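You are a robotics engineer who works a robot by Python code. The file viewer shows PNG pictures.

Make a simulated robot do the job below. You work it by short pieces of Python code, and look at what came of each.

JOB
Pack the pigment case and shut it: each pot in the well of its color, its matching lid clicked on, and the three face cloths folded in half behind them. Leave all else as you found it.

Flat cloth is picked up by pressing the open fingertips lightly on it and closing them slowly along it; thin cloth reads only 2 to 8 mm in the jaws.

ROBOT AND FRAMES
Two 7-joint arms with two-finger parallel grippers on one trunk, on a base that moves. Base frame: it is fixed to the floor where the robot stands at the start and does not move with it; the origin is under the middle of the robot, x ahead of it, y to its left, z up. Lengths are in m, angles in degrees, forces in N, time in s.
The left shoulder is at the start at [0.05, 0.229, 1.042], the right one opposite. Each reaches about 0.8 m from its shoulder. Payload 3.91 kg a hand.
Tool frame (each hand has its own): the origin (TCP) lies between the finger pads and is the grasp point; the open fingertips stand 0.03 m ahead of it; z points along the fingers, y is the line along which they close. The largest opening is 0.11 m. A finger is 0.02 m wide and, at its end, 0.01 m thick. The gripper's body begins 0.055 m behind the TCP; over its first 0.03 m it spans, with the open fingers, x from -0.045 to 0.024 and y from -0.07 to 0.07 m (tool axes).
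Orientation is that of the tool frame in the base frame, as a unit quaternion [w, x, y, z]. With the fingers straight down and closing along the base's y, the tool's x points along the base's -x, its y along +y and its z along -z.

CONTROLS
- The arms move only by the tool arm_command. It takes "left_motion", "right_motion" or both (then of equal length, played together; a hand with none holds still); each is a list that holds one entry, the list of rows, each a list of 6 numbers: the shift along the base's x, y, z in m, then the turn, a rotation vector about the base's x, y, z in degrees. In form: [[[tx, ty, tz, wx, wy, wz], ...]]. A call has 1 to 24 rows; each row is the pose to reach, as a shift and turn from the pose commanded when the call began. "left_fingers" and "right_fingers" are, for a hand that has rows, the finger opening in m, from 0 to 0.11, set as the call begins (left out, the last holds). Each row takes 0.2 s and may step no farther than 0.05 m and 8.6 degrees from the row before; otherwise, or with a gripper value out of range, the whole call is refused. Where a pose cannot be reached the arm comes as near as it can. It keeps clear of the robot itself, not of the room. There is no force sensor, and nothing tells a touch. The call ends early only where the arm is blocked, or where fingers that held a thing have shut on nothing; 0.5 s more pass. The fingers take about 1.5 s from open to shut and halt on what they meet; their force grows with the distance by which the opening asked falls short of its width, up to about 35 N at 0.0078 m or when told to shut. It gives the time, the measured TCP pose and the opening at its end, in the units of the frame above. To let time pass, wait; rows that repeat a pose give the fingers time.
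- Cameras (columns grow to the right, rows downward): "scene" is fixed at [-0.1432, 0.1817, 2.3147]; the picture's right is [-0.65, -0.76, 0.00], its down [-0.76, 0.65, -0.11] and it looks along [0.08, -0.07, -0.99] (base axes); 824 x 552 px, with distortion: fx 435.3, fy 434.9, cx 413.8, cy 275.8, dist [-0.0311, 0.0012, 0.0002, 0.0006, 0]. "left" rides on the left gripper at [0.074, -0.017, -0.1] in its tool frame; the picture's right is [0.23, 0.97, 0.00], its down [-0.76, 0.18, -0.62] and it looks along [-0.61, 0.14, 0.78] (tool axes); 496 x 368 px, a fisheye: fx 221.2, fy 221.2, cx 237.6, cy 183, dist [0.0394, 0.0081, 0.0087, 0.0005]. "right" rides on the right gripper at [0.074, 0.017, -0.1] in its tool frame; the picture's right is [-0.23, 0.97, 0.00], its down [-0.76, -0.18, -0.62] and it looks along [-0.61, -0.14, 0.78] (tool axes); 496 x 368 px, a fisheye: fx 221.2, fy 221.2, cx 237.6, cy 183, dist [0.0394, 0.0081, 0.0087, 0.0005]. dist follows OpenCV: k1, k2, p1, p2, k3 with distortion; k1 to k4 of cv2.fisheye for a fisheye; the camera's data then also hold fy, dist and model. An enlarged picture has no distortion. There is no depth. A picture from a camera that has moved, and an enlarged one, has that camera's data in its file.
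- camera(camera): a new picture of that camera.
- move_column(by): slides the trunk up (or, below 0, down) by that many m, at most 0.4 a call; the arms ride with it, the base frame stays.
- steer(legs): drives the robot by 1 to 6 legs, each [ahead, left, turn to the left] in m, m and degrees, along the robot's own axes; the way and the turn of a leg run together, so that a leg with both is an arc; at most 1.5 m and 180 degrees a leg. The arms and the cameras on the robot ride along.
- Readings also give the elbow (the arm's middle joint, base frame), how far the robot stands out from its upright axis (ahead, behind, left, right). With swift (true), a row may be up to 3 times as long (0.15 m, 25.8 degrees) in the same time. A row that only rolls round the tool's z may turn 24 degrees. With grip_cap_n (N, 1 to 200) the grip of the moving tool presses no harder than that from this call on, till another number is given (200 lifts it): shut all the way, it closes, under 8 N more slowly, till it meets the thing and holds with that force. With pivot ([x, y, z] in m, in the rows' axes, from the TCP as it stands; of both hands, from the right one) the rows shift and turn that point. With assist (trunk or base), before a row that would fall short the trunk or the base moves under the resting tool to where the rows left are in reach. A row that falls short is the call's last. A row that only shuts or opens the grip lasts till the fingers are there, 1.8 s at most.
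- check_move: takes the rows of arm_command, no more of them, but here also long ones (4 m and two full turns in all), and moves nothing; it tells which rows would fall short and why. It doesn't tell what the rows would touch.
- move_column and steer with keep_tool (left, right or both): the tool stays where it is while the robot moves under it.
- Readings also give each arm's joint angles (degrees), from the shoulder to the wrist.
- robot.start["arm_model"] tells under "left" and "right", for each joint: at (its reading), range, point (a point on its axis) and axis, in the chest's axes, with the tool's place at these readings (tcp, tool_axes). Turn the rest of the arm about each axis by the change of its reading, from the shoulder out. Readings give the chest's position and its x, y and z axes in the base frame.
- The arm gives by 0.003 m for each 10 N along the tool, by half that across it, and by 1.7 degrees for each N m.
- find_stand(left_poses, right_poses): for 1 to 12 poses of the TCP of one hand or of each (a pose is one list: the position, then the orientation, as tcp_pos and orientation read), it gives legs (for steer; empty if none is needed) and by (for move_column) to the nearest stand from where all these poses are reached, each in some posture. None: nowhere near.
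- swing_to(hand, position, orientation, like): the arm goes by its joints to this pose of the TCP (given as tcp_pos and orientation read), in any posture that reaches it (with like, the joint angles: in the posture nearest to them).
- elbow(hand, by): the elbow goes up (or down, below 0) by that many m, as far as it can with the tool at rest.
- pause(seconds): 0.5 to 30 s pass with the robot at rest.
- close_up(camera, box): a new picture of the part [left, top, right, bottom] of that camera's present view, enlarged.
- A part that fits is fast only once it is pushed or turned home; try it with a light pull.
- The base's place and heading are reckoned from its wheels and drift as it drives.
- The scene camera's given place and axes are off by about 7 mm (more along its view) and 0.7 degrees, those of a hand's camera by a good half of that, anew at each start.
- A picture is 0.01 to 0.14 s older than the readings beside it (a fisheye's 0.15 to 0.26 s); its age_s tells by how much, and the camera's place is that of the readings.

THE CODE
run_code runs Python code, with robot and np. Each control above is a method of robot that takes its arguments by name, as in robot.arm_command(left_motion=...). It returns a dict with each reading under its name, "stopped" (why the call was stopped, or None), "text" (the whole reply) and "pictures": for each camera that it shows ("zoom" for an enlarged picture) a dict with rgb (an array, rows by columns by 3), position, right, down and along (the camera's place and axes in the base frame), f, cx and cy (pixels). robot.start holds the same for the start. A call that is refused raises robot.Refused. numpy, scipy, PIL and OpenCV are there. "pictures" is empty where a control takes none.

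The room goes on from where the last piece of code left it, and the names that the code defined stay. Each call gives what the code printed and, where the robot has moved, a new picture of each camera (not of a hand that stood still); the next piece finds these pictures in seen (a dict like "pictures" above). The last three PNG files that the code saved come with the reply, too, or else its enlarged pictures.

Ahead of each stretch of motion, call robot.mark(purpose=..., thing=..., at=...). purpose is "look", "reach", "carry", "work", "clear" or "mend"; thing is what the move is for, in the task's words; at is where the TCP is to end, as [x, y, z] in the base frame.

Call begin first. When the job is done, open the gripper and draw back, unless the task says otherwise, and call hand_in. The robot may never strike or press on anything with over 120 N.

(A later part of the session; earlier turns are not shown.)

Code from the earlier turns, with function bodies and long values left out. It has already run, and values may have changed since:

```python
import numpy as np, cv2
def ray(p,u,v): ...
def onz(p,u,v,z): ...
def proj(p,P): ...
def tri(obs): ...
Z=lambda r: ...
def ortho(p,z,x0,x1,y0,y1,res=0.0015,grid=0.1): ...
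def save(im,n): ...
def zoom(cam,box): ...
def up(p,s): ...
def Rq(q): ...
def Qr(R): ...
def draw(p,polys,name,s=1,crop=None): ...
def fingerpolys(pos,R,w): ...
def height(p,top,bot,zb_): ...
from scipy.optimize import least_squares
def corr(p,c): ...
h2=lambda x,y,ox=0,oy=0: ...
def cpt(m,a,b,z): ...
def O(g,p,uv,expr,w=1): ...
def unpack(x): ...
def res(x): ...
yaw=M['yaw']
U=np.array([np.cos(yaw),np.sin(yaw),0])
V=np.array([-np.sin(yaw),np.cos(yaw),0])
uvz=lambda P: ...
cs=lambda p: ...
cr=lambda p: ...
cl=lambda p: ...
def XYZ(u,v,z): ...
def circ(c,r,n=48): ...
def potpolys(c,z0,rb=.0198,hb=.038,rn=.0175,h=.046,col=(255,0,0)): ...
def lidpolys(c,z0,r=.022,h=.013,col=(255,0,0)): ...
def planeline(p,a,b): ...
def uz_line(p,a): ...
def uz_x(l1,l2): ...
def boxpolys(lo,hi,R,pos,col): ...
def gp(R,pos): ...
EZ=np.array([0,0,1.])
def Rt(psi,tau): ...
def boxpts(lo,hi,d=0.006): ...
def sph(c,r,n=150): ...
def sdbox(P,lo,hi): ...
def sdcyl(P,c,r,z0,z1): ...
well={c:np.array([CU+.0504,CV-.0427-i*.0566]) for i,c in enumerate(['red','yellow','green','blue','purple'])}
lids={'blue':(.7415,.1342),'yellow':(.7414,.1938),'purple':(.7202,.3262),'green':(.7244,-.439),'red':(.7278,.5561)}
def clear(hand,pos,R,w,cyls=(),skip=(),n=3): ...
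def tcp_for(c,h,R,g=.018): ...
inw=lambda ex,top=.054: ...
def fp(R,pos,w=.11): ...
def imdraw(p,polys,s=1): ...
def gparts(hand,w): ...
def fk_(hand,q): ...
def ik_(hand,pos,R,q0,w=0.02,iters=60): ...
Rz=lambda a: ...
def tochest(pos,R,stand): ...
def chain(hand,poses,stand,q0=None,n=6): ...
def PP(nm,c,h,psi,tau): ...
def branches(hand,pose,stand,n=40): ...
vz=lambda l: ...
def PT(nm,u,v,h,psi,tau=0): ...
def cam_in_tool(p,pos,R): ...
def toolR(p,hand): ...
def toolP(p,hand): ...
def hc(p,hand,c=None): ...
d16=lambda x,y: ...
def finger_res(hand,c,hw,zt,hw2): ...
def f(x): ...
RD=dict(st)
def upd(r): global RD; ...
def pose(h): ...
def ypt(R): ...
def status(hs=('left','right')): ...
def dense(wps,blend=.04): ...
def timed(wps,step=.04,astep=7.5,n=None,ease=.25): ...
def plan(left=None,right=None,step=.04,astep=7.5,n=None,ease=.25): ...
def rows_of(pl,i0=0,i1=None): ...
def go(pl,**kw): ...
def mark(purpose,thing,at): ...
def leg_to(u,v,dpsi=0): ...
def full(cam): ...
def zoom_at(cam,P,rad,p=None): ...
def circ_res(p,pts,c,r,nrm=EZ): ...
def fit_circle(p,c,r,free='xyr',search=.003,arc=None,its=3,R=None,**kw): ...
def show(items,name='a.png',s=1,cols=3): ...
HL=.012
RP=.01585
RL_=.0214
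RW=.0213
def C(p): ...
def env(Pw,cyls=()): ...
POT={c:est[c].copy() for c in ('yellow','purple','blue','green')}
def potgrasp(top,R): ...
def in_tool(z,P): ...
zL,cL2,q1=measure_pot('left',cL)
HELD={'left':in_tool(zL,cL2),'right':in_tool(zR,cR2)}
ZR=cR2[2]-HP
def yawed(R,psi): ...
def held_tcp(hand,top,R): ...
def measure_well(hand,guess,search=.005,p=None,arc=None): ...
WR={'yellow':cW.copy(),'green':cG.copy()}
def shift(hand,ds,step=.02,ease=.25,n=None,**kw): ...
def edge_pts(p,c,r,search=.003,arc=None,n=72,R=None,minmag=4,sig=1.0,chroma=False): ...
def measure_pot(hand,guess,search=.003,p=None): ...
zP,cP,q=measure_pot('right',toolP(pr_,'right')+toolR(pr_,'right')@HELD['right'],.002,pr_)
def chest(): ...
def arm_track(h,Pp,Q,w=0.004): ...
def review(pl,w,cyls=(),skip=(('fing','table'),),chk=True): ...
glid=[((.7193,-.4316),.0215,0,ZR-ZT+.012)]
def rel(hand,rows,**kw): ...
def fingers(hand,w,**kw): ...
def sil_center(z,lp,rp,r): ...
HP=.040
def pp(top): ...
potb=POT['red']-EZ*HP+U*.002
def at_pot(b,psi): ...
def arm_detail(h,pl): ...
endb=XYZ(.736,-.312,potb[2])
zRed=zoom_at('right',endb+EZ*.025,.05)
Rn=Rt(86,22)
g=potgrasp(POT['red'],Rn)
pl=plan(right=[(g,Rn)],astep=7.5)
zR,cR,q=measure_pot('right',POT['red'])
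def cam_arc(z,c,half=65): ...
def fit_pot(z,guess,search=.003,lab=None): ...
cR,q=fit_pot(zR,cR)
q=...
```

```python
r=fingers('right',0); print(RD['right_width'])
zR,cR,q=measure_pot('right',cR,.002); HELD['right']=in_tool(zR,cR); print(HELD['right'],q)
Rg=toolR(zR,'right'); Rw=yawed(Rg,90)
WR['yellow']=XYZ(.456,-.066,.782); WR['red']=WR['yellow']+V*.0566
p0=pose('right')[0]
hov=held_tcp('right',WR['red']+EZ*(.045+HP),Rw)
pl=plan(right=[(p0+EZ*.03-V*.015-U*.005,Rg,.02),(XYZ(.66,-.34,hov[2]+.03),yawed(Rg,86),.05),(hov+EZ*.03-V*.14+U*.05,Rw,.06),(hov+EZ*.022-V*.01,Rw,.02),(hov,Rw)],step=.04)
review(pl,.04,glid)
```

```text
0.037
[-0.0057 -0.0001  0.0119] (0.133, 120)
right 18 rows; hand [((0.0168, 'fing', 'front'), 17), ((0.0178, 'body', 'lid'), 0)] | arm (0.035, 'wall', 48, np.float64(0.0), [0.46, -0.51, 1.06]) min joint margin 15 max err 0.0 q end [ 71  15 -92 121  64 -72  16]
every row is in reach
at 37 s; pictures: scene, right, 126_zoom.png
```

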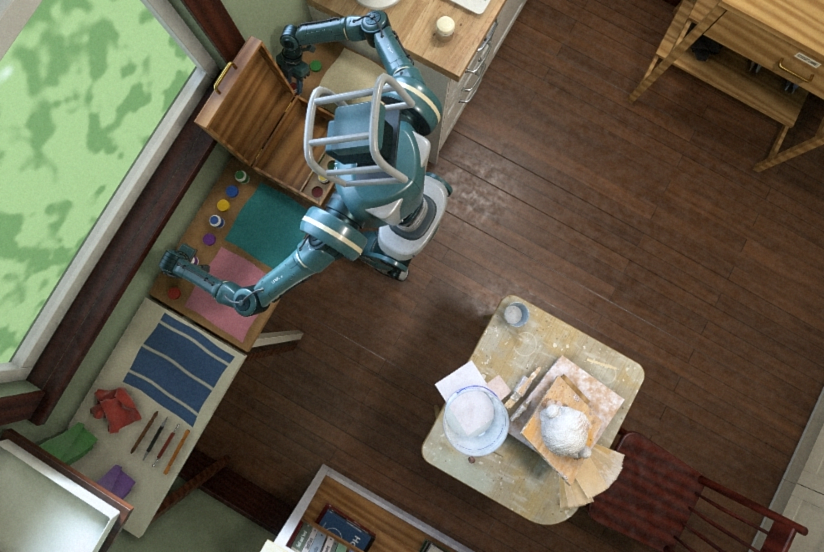

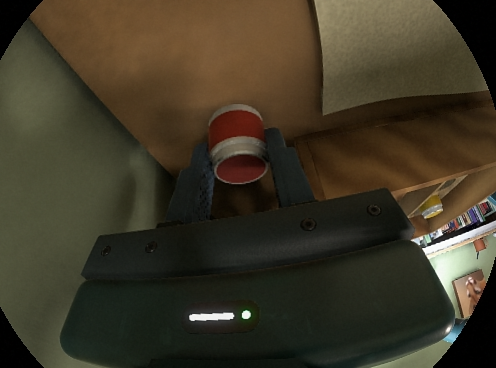

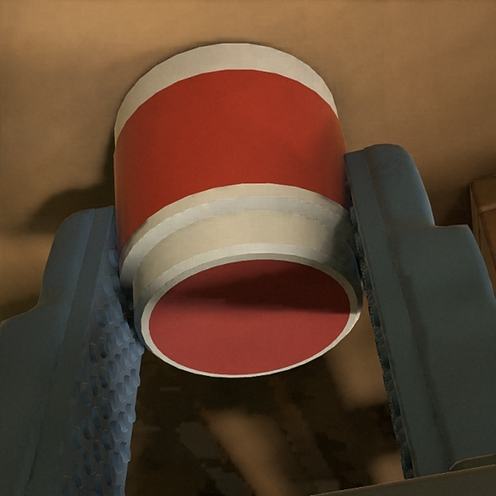

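```python
hov=held_tcp('right',WR['red']+EZ*(.056+HP),Rw)
pl=plan(right=[(p0+EZ*.03-V*.015-U*.005,Rg,.02),(XYZ(.66,-.34,hov[2]+.02),yawed(Rg,86),.05),(hov+EZ*.02-V*.14+U*.05,Rw,.08),(hov,Rw)],step=.04)
mark('carry','red pot',hov)
r=go(pl); status(('right',))
def held_now(hand,p): return toolP(p,hand)+toolR(p,hand)@HELD[hand]
def look_well(hand,guess,extra=None):
    p=full(hand)
    zW,cW,q=measure_well(hand,guess,p=p); print('well',uvz(cW),uvz(cW-guess),q)
    zP,cP,q=measure_pot(hand,held_now(hand,p),.002,p); print('held',in_tool(zP,cP),HELD[hand],q)
    return p,zW,cW,zP,cP
pr_,zW,cW,zP,cP=look_well('right',WR['red'])
zY,cY,q=measure_pot('right',WR['yellow']+EZ*.025,p=pr_); print('yellow pot',uvz(cY),uvz(cY-cW),q)
show([(zW,[(circ(cW,RW),(255,0,0)),(circ(cW-EZ*.015,.02),(0,255,255))]),(zP,pp(cP)),(zY,pp(cY))])
```

```text
right uvh [ 0.4558 -0.0185  0.1301] yaw/tilt/roll [90.  21.9  0.1] w 0.037 q [ 74  15 -93 122  67 -71  17] elbow [ 0.52 -0.38  1.06]
t 40.6 base [0.1991, -0.0201, 19.7] chest [0.2014, -0.0212, 1.1431]
well [ 0.4555 -0.0087  0.7837] [-0.0005  0.0007  0.0017] (0.077, 70)
held [-0.0056 -0.0001  0.0118] [-0.0057 -0.0001  0.0119] (0.121, 120)
yellow pot [ 0.4556 -0.0654  0.8101] [ 0.0001 -0.0567  0.0265] (0.02, 120)
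at 41 s; pictures: scene, right, a.png
```

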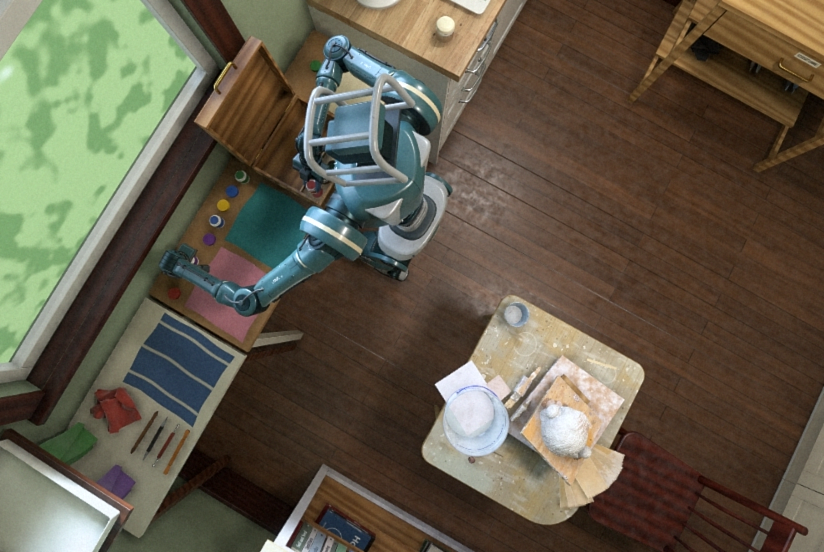

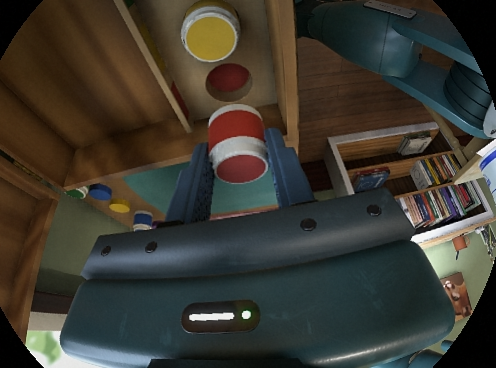

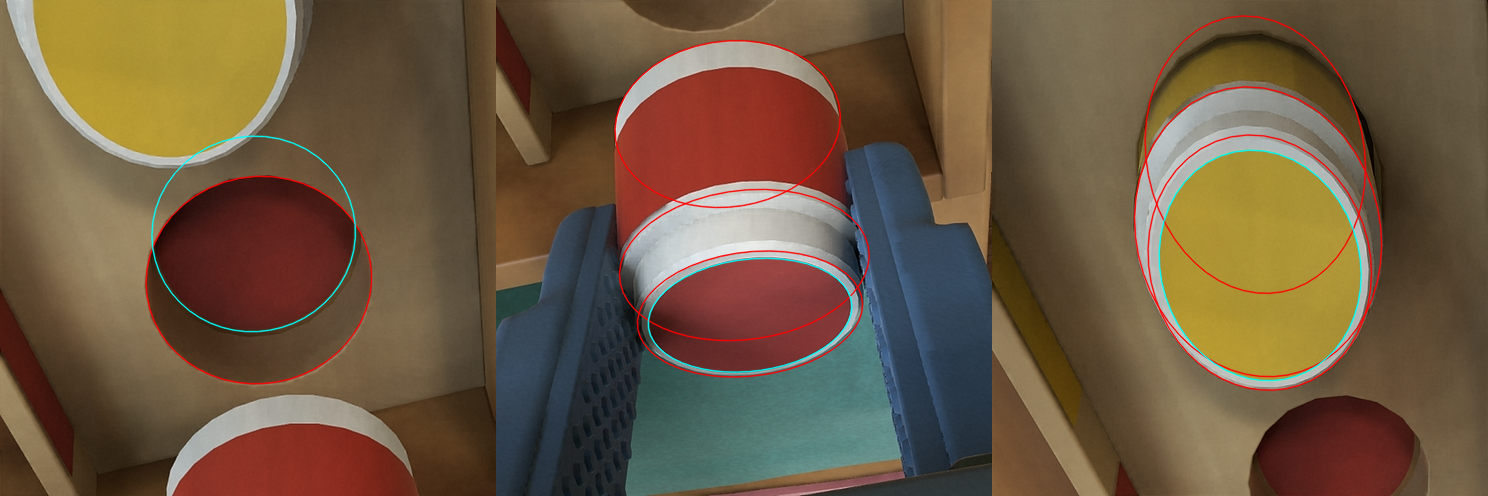

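```python
def descend_check(hand,cW,cP,bias,ref=None,gap=.004):
    d=cW+bias+EZ*(gap+HP)-cP; print('shift',uvz(d))
    r=shift(hand,[np.r_[d[:2],-.012],d],step=.02)
    p=full(hand); zP,cP2,q=measure_pot(hand,held_now(hand,p),.002,p); print('held',in_tool(zP,cP2),q)
    g=cW+bias
    if ref is not None:
        kind,c0=ref
        z,c1,q=(measure_pot if kind=='pot' else measure_well)(hand,c0,.003,p); print('ref moved',uvz(c1-c0),q); g=cW+(c1-c0)
    zW=zoom_at(hand,g+EZ*.01,.036,p)
    c2,_,pts,q=fit_circle(zW,g,RW,free='xy',search=.002,arc=cam_arc(zW,g,70)); print('rim arc vs ref',uvz(c2-g),q)
    print('well - pot bottom: by ref',uvz(g-cP2+EZ*HP),'by arc',uvz(c2-cP2+EZ*HP))
    show([(zW,[(circ(c2,RW),(255,0,0)),(circ(np.r_[cP2[:2],g[2]],.02),(0,255,255)),(circ(cP2-EZ*HP,.02),(0,255,0))]),(zW,[])],s=1.5)
    return g,c2,cP2
mark('carry','red pot',pose('right')[0]+cW-cP+EZ*.025)
g,c2,cP2=descend_check('right',cW,cP,-V*.0015,('pot',cY))
```

```text
shift [ 0.0014 -0.0012 -0.0502]
held [-0.0056 -0.0001  0.0118] (0.103, 120)
ref moved [ 0.0005 -0.0012  0.0003] (0.036, 120)
rim arc vs ref [0.     0.0002 0.    ] (0.079, 59)
well - pot bottom: by ref [ 0.0004  0.0006 -0.0032] by arc [ 0.0005  0.0008 -0.0032]
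at 42 s; pictures: scene, right, a.png
```

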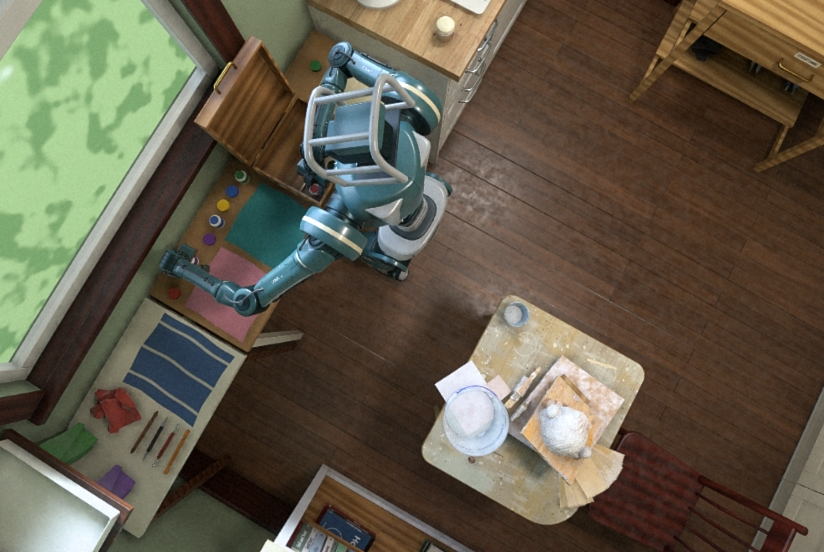

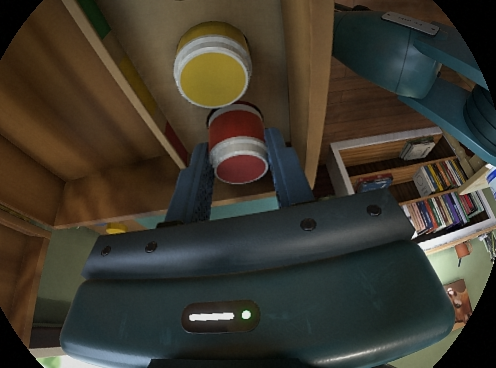

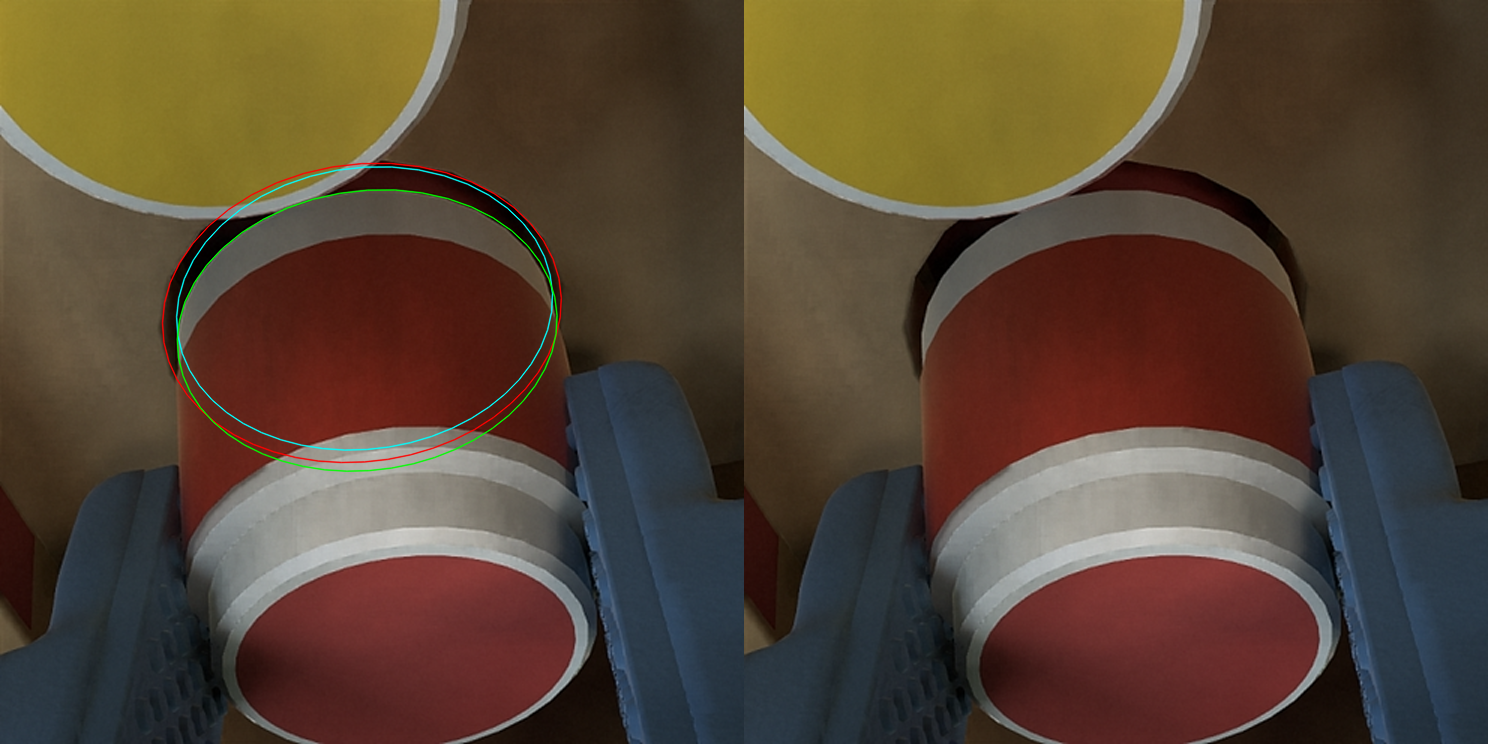

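```python
def insert(hand,dxy,dz):
    r=shift(hand,[(dxy,.001),dxy-EZ*dz],step=.008)
    p=full(hand); zP,cP,q=measure_pot(hand,held_now(hand,p),.002,p); print('held',in_tool(zP,cP),HELD[hand],uvz(cP),q)
    return p,zP,cP
pr_,zP,cP=insert('right',U*.0004+V*.0005,.0178)
zY,cY2,q=measure_pot('right',cY,p=pr_); print('vs yellow',uvz(cP-cY2),q)
```

```text
held [-0.0056 -0.0001  0.0119] [-0.0057 -0.0001  0.0119] [ 0.4563 -0.0104  0.8116] (0.11, 120)
vs yellow [0.0009 0.0581 0.001 ] (0.092, 114)
at 43 s; pictures: scene, right, 143_zoom.png, 144_zoom.png
```

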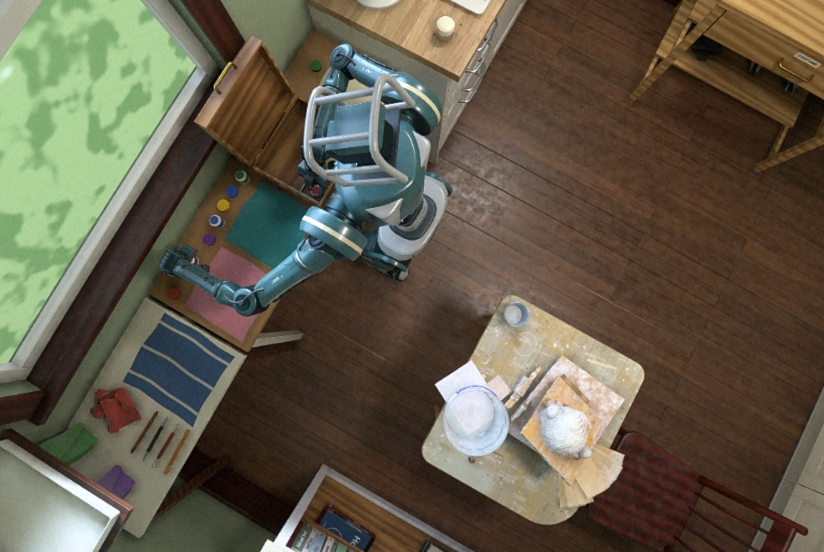

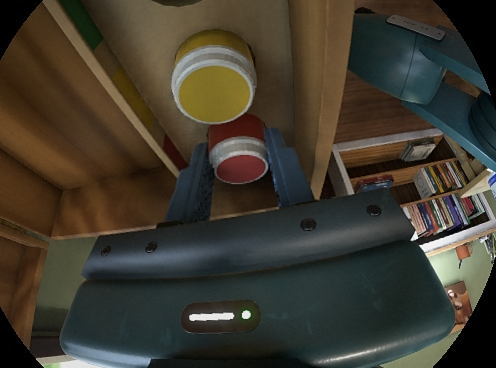

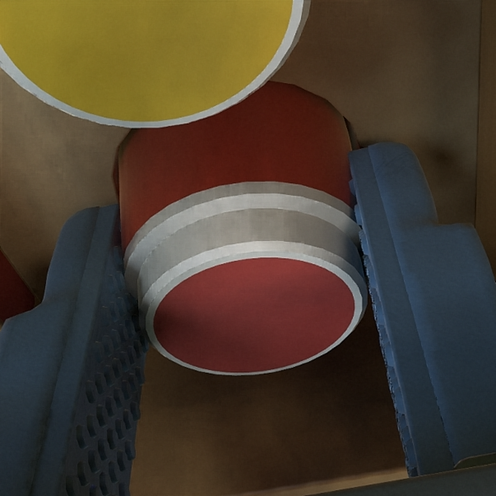

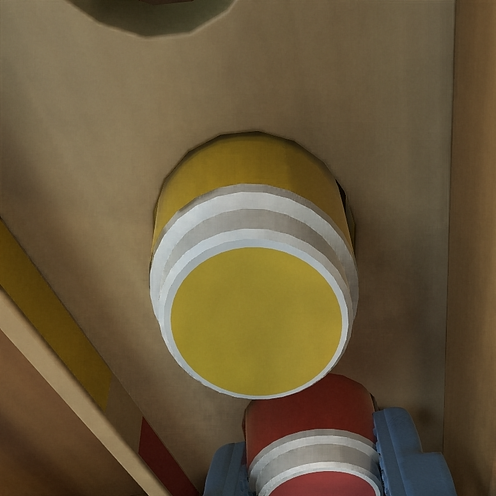

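```python
mark('clear','red pot',pose('right')[0]+EZ*.06)
r=fingers('right',.046)
LID={'green':XYZ(.7193,-.4316,ZR+.001+HL)}
def lidgrasp(top,R,hl=HL,tipgap=.0015):
    s=abs(R[2,0]); return top-EZ*(hl-tipgap-.01*s)-R[:,2]*.03
Rgl=Rt(35,10); preG=lidgrasp(LID['green'],Rgl)-Rgl[:,2]*.05
p0,R0=pose('right')
plR=plan(right=[(p0+EZ*.06,R0,.02),(XYZ(.55,-.24,ZR+.15),Rt(70,16),.1),(preG-Rgl[:,2]*.06,Rgl,.05),(preG,Rgl)])
review(plR,.046,glid)
```

```text
right 20 rows; hand [((0.003, 'fing', 'front'), 0), ((0.003, 'fing', 'front'), 1)] | arm (0.083, 'wall', 45, np.float64(0.0), [0.41, -0.57, 1.09]) min joint margin 15 max err 0.0 q end [ 73  57 -84  83  83 -70 -10]
every row is in reach
at 44 s; pictures: scene, right
```

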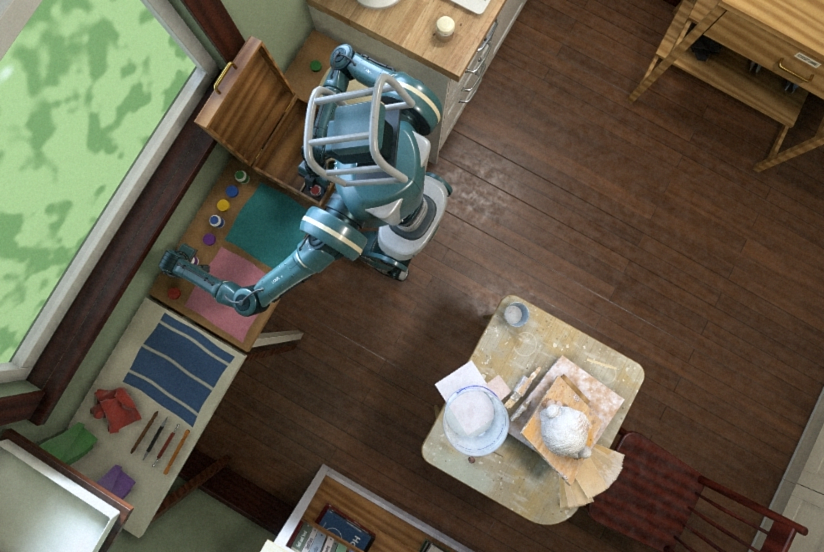

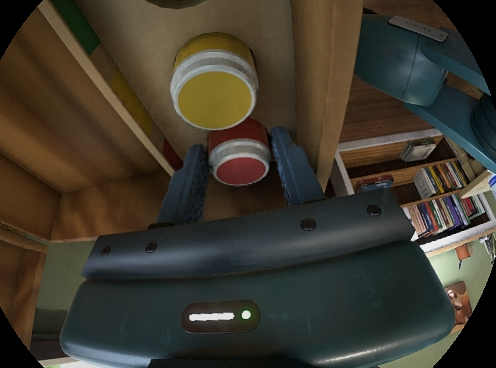

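```python
p=full('right'); print(uvz(toolP(pr_,'right')),uvz(toolP(p,'right')),ypt(toolR(pr_,'right')),ypt(toolR(p,'right')))
zP,cP3,q=measure_pot('right',cP,.003,p); zY,cY3,q2=measure_pot('right',cY2,.003,p); print(uvz(cP3),uvz(cY3),uvz(cY2),q,q2)
```

```text
[ 0.4563 -0.02    0.8205] [ 0.4549 -0.0198  0.8187] [90.1 21.9  0.1] [90.1 22.   0.2]
[ 0.4551 -0.0098  0.8111] [ 0.4548 -0.0666  0.8102] [ 0.4554 -0.0684  0.8105] (0.073, 120) (0.04, 120)
at 44 s; pictures: 150_zoom.png, 151_zoom.png
```

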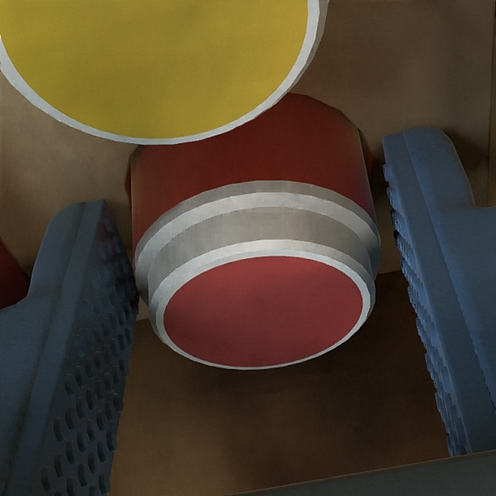

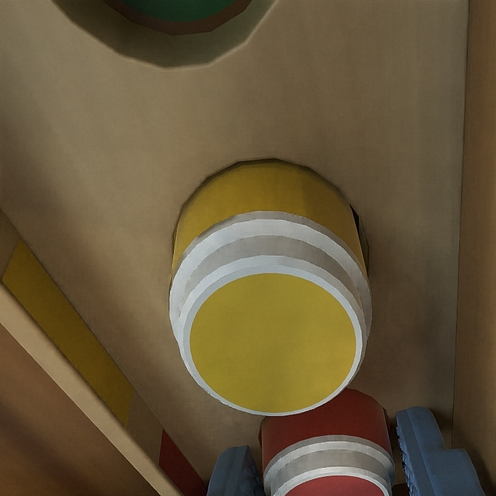

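```python
mark('reach','green lid',preG)
r=go(plR); status(('right',))
p=full('left'); zL,cL2,q=measure_pot('left',cL2,.002,p); HELD['left']=in_tool(zL,cL2); print(HELD['left'],uvz(cL2),q)
ZL=cL2[2]-HP
# what the left camera sees from here, for later
LID['purple']=XYZ(lids['purple'][0]-.005,lids['purple'][1]+.008,ZL+HL); LID['red']=XYZ(lids['red'][0]-.005,lids['red'][1]+.008,ZL+HL)
zpl=zoom_at('left',LID['purple'],.035,p); zrl=zoom_at('left',LID['red'],.035,p)
lp=lambda top,hl=None:lidpolys(top,top[2]-(hl or HL),RL_,hl or HL)
show([(zpl,lp(LID['purple'])),(zrl,lp(LID['red']))],s=1.4)
WL={c:XYZ(well[c][0]-.004,well[c][1]+.008,ZL+.021) for c in well}
Rg=toolR(zL,'left'); Rw=yawed(Rg,-90); p0=pose('left')[0]
hov=held_tcp('left',WL['purple']+EZ*(.056+HP),Rw)
pl=plan(left=[(p0+EZ*.05-U*.015,Rg,.03),(XYZ(.58,.28,hov[2]+.02),yawed(Rg,-40),.1),(hov+EZ*.02+V*.16+U*.02,yawed(Rg,-85),.1),(hov,Rw)],step=.048,astep=8.3)
review(pl,.04)
```

```text
right uvh [ 0.7083 -0.4394  0.0888] yaw/tilt/roll [35.   9.9 -0.2] w 0.046 q [ 77  57 -91  83  86 -68  -9] elbow [ 0.41 -0.57  1.1 ]
t 48.5 base [0.1991, -0.0201, 19.7] chest [0.2016, -0.0212, 1.1422]
[-0.0021  0.0004  0.0107] [0.7256 0.4323 0.7999] (0.104, 120)
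left 23 rows; hand [((0.027, 'fing', 'front'), 22), ((0.0277, 'fing', 'front'), 21)] | arm (0.059, 'sill', 51, np.float64(0.0), [0.37, 0.4, 1.04]) min joint margin 8 max err 0.0 q end [ 64   0 -84 108  62 -85  14]
every row is in reach
at 49 s; pictures: scene, right, a.png
```

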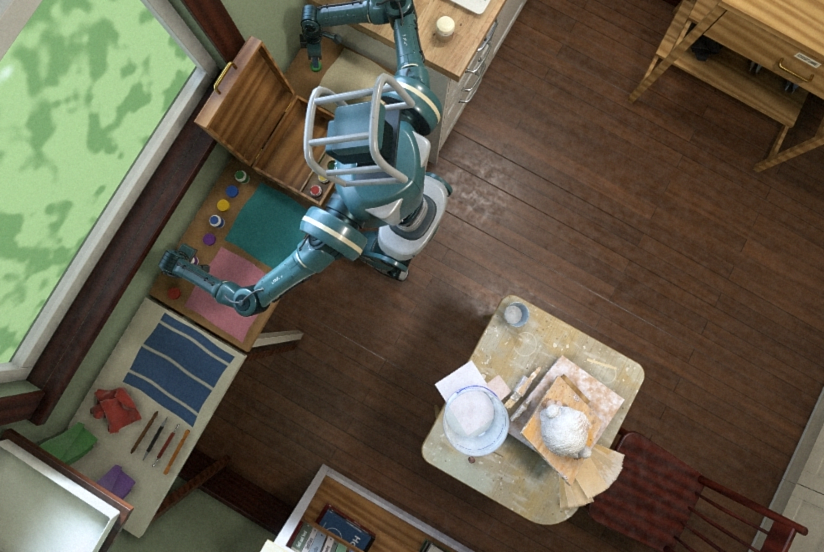

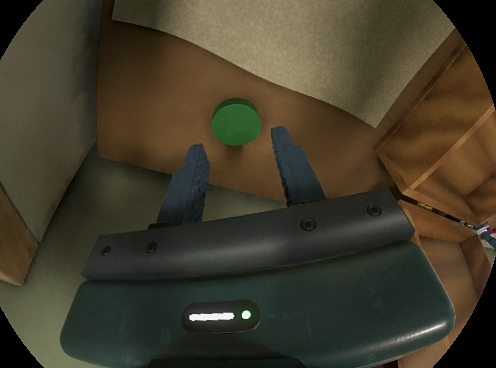

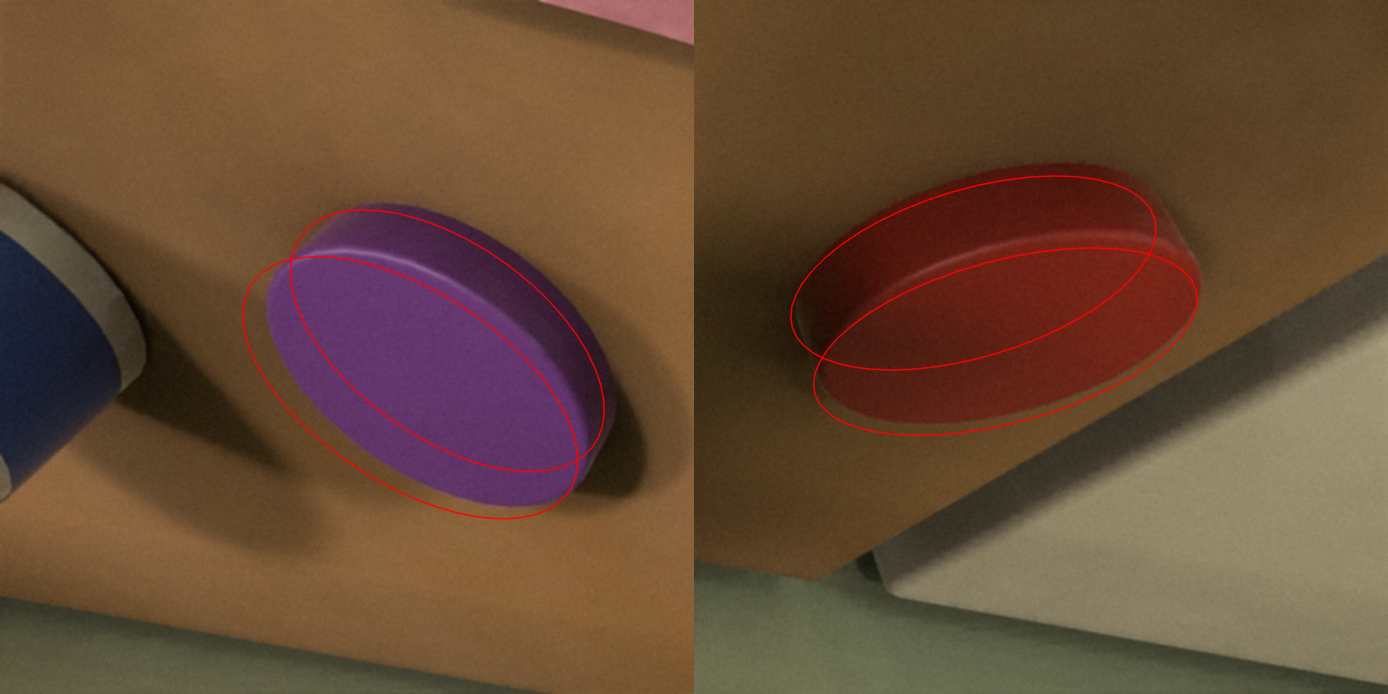

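```python
pl=plan(left=[(p0+EZ*.05-U*.015,Rg,.03),(XYZ(.60,.24,hov[2]+.02),yawed(Rg,-42),.12),(hov+EZ*.02+V*.13+U*.03,yawed(Rg,-85),.1),(hov,Rw)],step=.048,astep=8.3)
mark('carry','purple pot',hov)
r=go(pl); status(('left',))
pl_,zW,cW,zP,cP=look_well('left',WL['purple'])
zB,cB,q=measure_well('left',cW+V*.0566,p=pl_); print('blue well',uvz(cB),uvz(cB-cW),q)
show([(zW,[(circ(cW,RW),(255,0,0)),(circ(cW-EZ*.015,.02),(0,255,255))]),(zP,pp(cP)),(zB,[(circ(cB,RW),(255,0,0))])])
```

```text
left uvh [ 0.4581 -0.2292  0.1302] yaw/tilt/roll [-89.9  18.2   0.1] w 0.037 q [ 57  -1 -79 108  57 -92  10] elbow [0.49 0.11 0.98]
t 53.2 base [0.1991, -0.0201, 19.7] chest [0.2016, -0.0212, 1.1425]
well [ 0.4574 -0.2379  0.7738] [-0.0011 -0.0039 -0.0072] (0.042, 5)
held [-0.002   0.0003  0.0105] [-0.0021  0.0004  0.0107] (0.107, 120)
blue well [ 0.4568 -0.1838  0.7675] [-0.0006  0.0541 -0.0063] (0.209, 16)
at 53 s; pictures: scene, left, a.png
```

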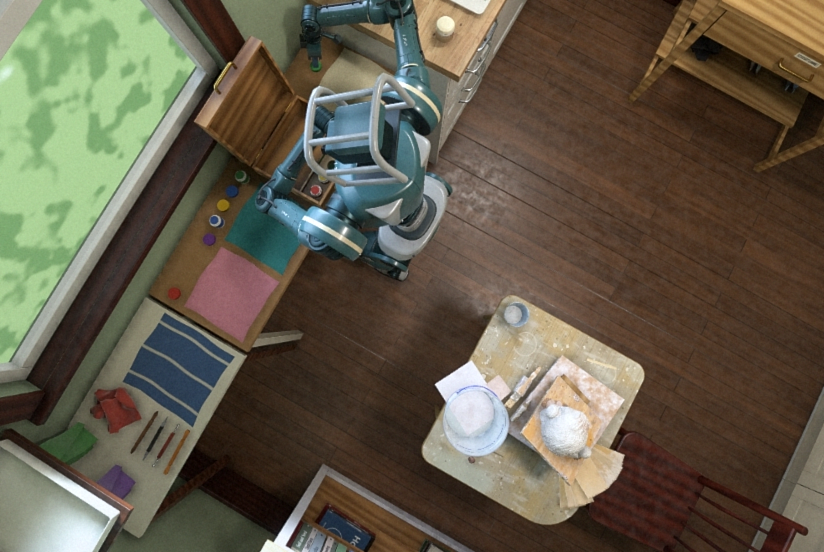

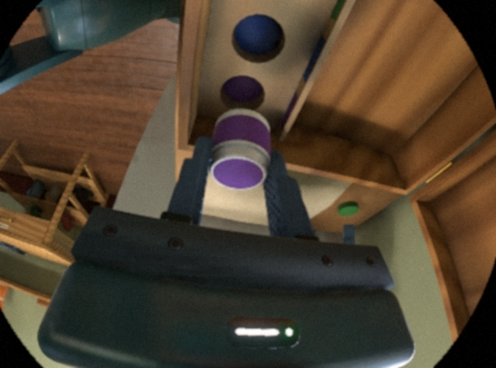

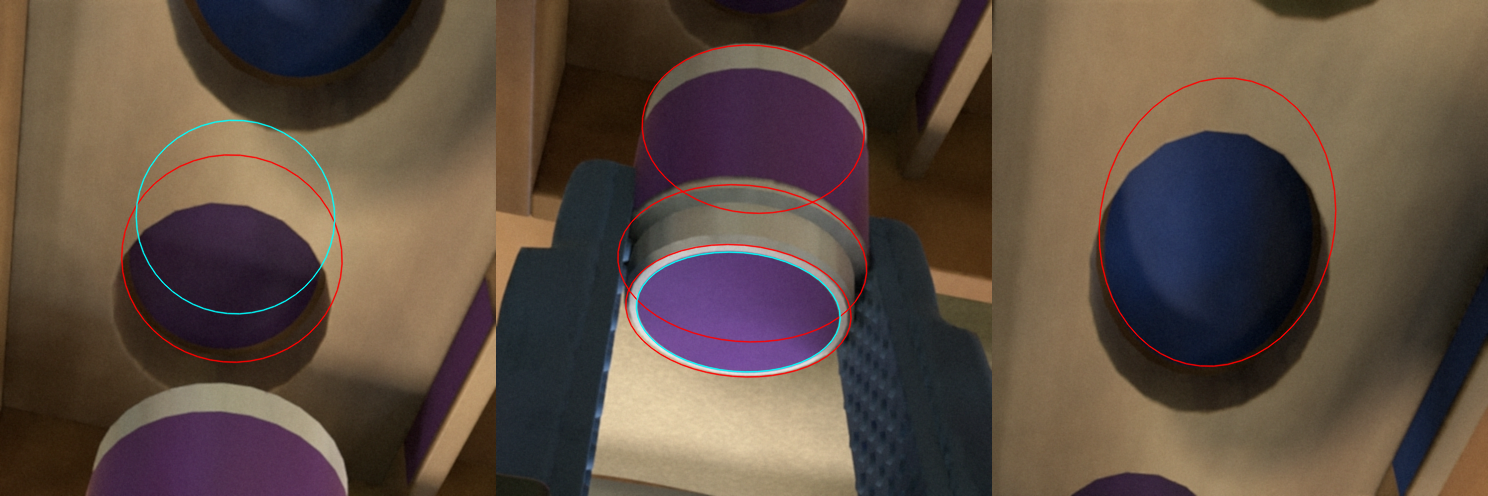

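```python
def refit_well(z,g,search=.002):
    c,_,pts,q=fit_circle(z,g,RW,free='xy',search=search,minmag=2)
    c,_,pts,q=fit_circle(z,c,RW,free='xyz',search=.001,minmag=2); return c,q
cW,q=refit_well(zW,onz(C(zW),221,300,ZL+.021)); print(uvz(cW),q)
cB,q=refit_well(zB,onz(C(zB),1210-992,277,ZL+.021)); print(uvz(cB),uvz(cB-cW),q)
zG,cG,q=measure_well('left',cB+V*.0566,.002,p=pl_); print(uvz(cG),uvz(cG-cB),q)
show([(zW,[(circ(cW,RW),(255,0,0)),(circ(cW-EZ*.015,.02),(0,255,255))]),(zB,[(circ(cB,RW),(255,0,0)),(circ(cB-EZ*.015,.02),(0,255,255))]),(zG,[(circ(cG,RW),(255,0,0))])])
```

```text
[ 0.4572 -0.2444  0.7782] (0.088, 62)
[ 0.4567 -0.188   0.7778] [-0.0005  0.0564 -0.0004] (0.066, 72)
[ 0.4562 -0.1316  0.7773] [-0.0004  0.0564 -0.0006] (0.074, 36)
at 53 s; pictures: a.png
```

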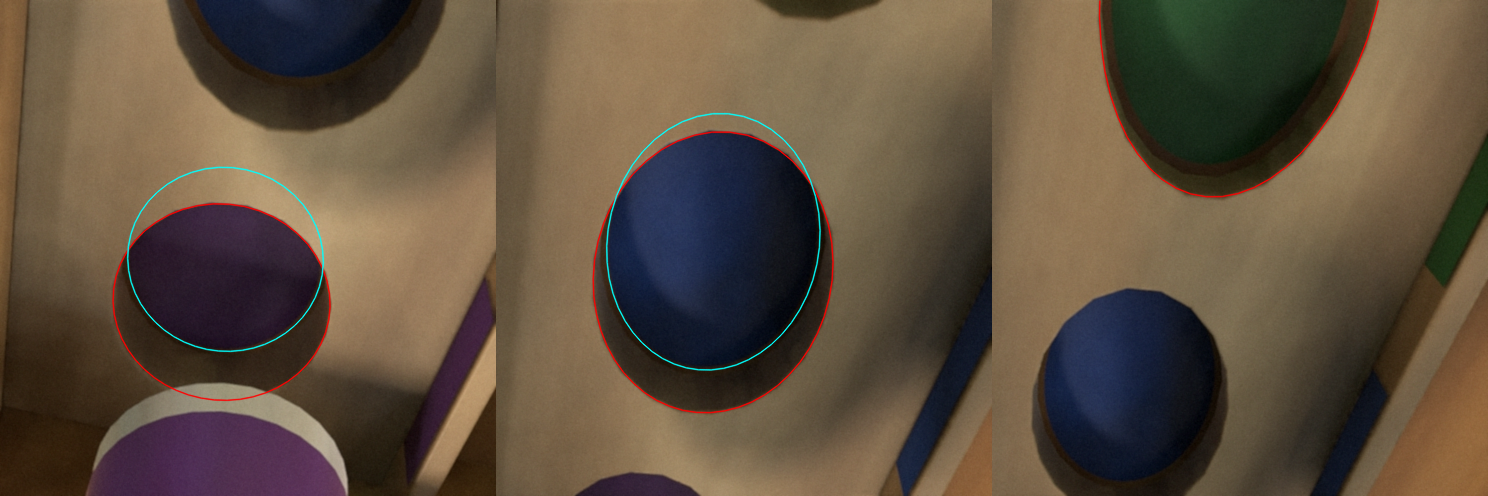

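```python
WL={'purple':cW.copy(),'blue':cB.copy(),'green':cG.copy()}
mark('carry','purple pot',pose('left')[0]+cW-cP+EZ*.025)
g,c2,cP2=descend_check('left',cW,cP,V*.0007,('well',cB))
```

```text
shift [-0.0006 -0.008  -0.0555]
held [-0.002   0.0002  0.0105] (0.104, 120)
ref moved [ 0.001   0.0039 -0.002 ] (0.078, 72)
rim arc vs ref [ 0.0001 -0.      0.    ] (0.077, 70)
well - pot bottom: by ref [ 0.001   0.0035 -0.0055] by arc [ 0.0011  0.0034 -0.0055]
at 54 s; pictures: scene, left, a.png
```

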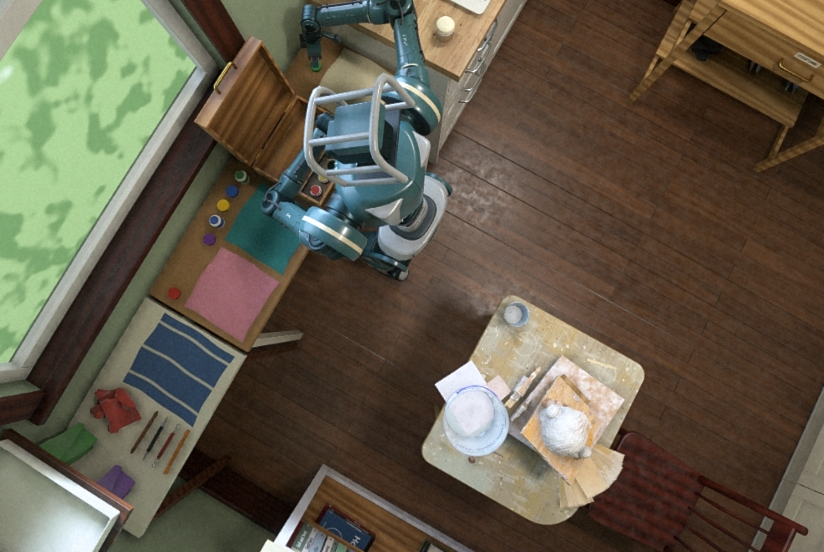

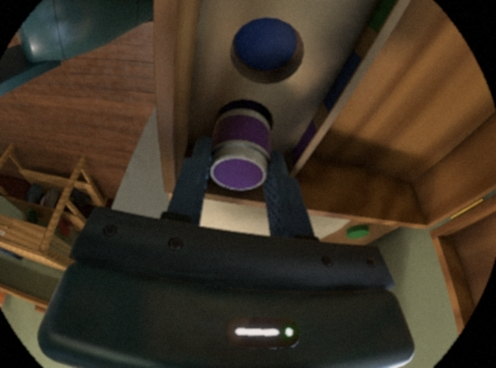

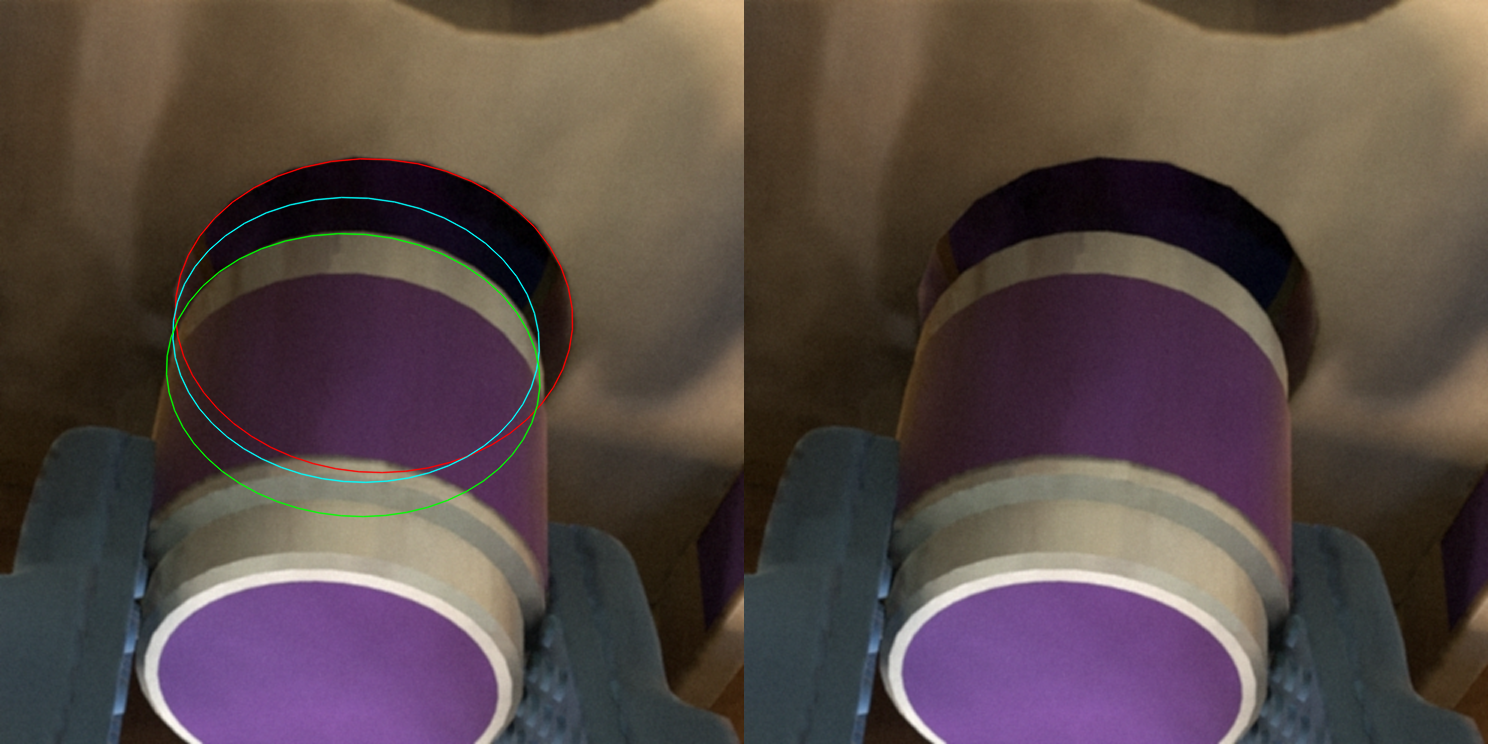

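```python
pa=full('left'); za_,ca,q=measure_well('left',cB+V*.004-EZ*.002,.002,pa)
r=upd(robot.pause(seconds=0.5))
pb=full('left'); zb_,cb_,q=measure_well('left',ca,.003,pb)
print(uvz(ca),uvz(cb_),pa['age_s'],pb['age_s']); print(uvz(toolP(pa,'left')),uvz(toolP(pb,'left')),in_tool(za_,ca),in_tool(zb_,cb_))
```

```text
[ 0.4577 -0.184   0.7758] [ 0.4575 -0.1839  0.7777] 0.188 0.197
[ 0.4569 -0.2388  0.8311] [ 0.4569 -0.2385  0.8312] [0.0692 0.0008 0.0354] [0.0685 0.0006 0.0339]
at 55 s; pictures: scene, 173_zoom.png, 176_zoom.png
```

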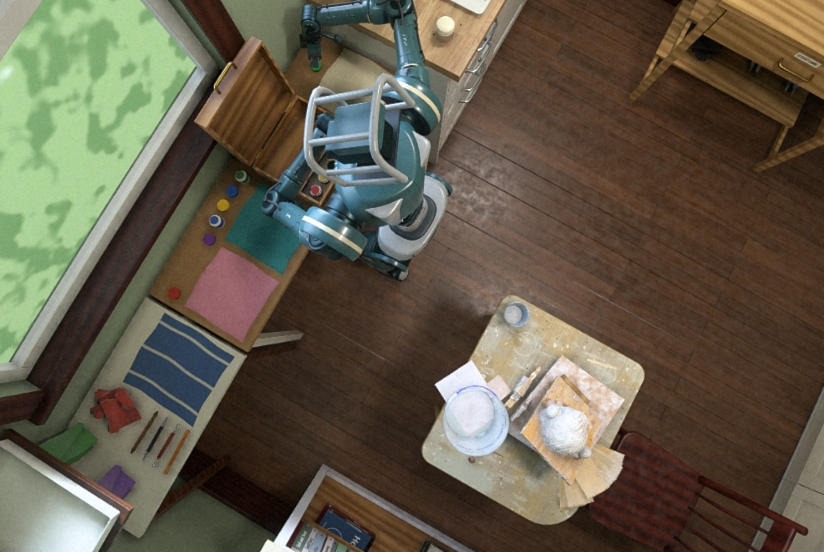

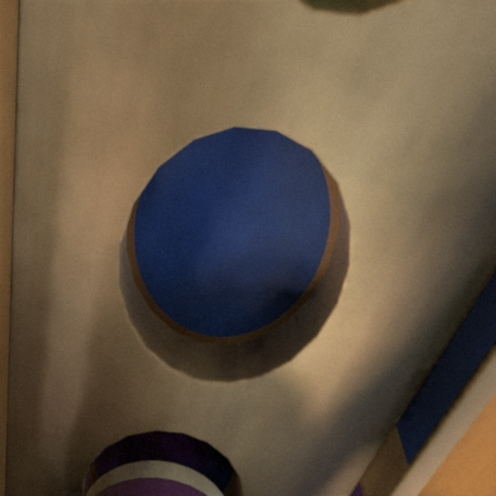

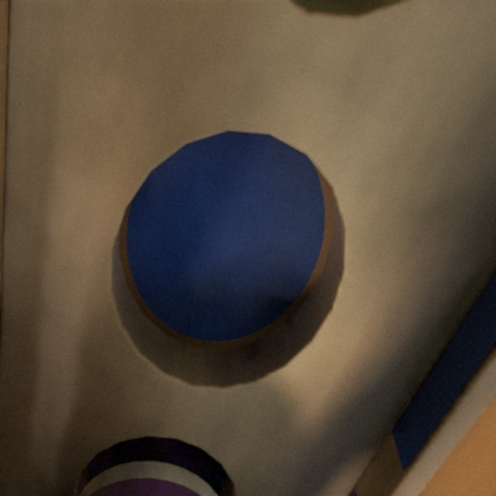

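```python
def settle(): upd(robot.pause(seconds=0.5))
g=cb_+(cW-cB); cP2=held_now('left',pb)
e=g-cP2+EZ*HP; print(uvz(e))
def insert(hand,e,depth=.0145):
    dxy=np.r_[e[:2],0]; r=shift(hand,[(dxy,.001),dxy+EZ*(e[2]-depth)],step=.008); settle()
    p=full(hand); zP,cP,q=measure_pot(hand,held_now(hand,p),.002,p); print('held',in_tool(zP,cP),HELD[hand],uvz(cP),q)
    return p,zP,cP
pl_,zP,cP=insert('left',e)
zb_,cb2,q=measure_well('left',cb_,.002,pl_); print('pot top vs blue well',uvz(cP-cb2),uvz(cb2-cb_),q)
WL={'purple':g.copy(),'blue':cb2.copy(),'green':cb2+V*.0565}
show([(zP,[])],s=1.4)
```

```text
[ 0.0006  0.0034 -0.0036]
held [-0.0023  0.0003  0.0107] [-0.0021  0.0004  0.0107] [ 0.4585 -0.2406  0.806 ] (0.095, 120)
pot top vs blue well [ 0.001  -0.0567  0.0279] [-0.      0.0001  0.0004] (0.059, 69)
at 57 s; pictures: scene, left, a.png
```

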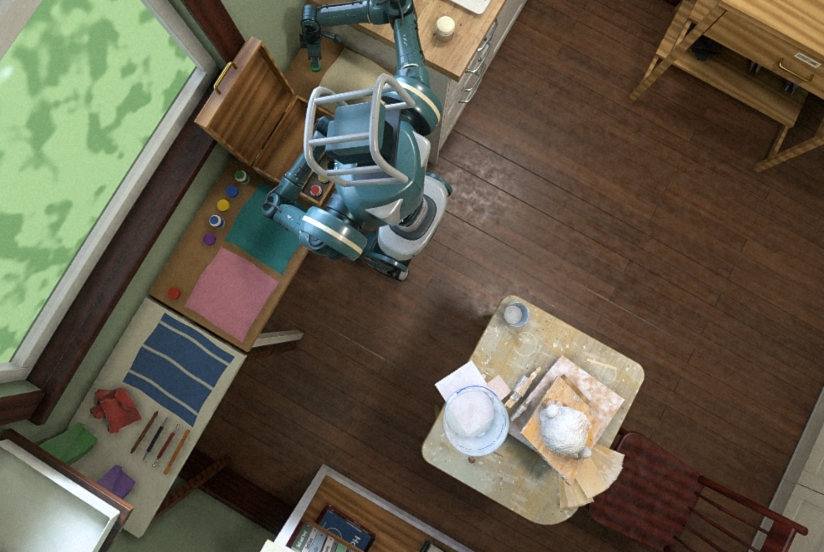

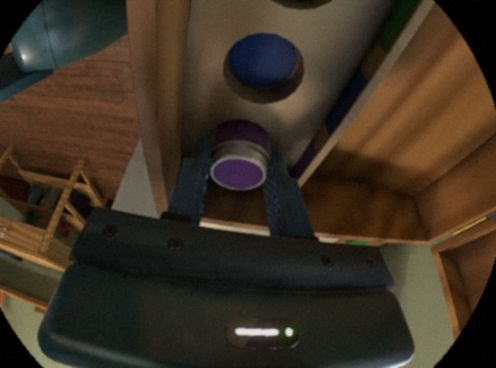

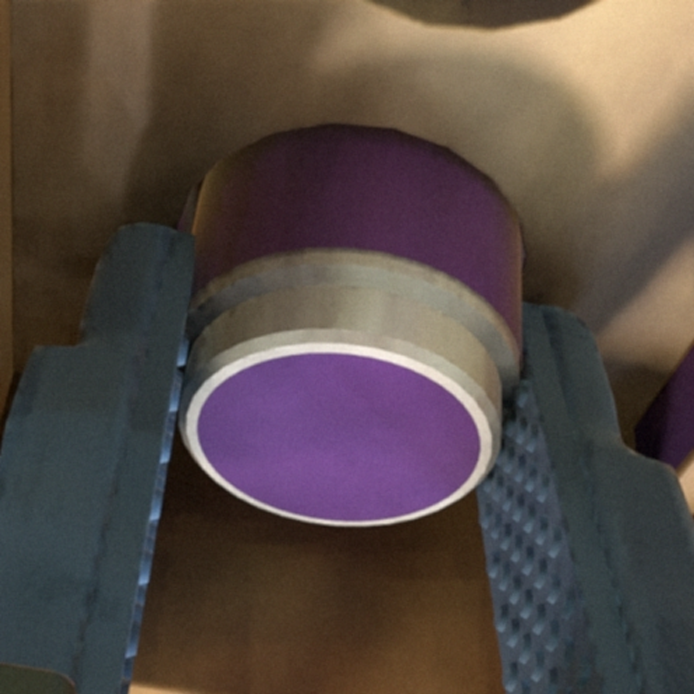

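```python
mark('clear','purple pot',pose('left')[0]+EZ*.06)
r=fingers('left',.046)
POT['blue']=XYZ(.7215,.263,ZL-.001+HP); POT['green']=XYZ(.7295,.077,ZL-.001+HP)
RgL=Rt(-30,18); pre=potgrasp(POT['blue'],RgL)-RgL[:,2]*.045
p0,R0=pose('left')
others=[(uvz(POT['green'])[:2],.02,0,.044),(uvz(POT['blue'])[:2],.02,0,.044)]
OFF=np.array([-.005,.004,.002])
pl=plan(left=[(p0+EZ*.06,R0,.02),(XYZ(.55,.02,ZL+.14),Rt(-65,18),.1),(pre-RgL[:,2]*.05,RgL,.05),(pre,RgL)],step=.048,astep=8.3)
review(pl,.046,others,chk=False)
mark('reach','blue pot',pre)
r=go(pl); settle(); status(('left',))
zL,cL,q=measure_pot('left',POT['blue'],.004); print(uvz(cL),uvz(cL-POT['blue']),q); show([(zL,pp(cL))],s=1.2)
```

```text
left 19 rows; hand [((0.0055, 'fing', 'front'), 0), ((0.0055, 'fing', 'front'), 1)] | arm (0.076, 'sill', 48, np.float64(0.0), [0.37, 0.41, 1.06]) min joint margin 17 max err 0.0 q end [ 58  63 -66  89  78 -67  -7]
left uvh [0.7041 0.2729 0.0952] yaw/tilt/roll [-29.9  17.7   0. ] w 0.046 q [ 49  60 -53  89  74 -72  -8] elbow [0.37 0.4  1.04]
t 62.2 base [0.1991, -0.0201, 19.7] chest [0.2016, -0.0211, 1.1432]
[0.7216 0.2617 0.7986] [ 0.0001 -0.0013 -0.0003] (0.041, 120)
at 62 s; pictures: scene, left, a.png
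```

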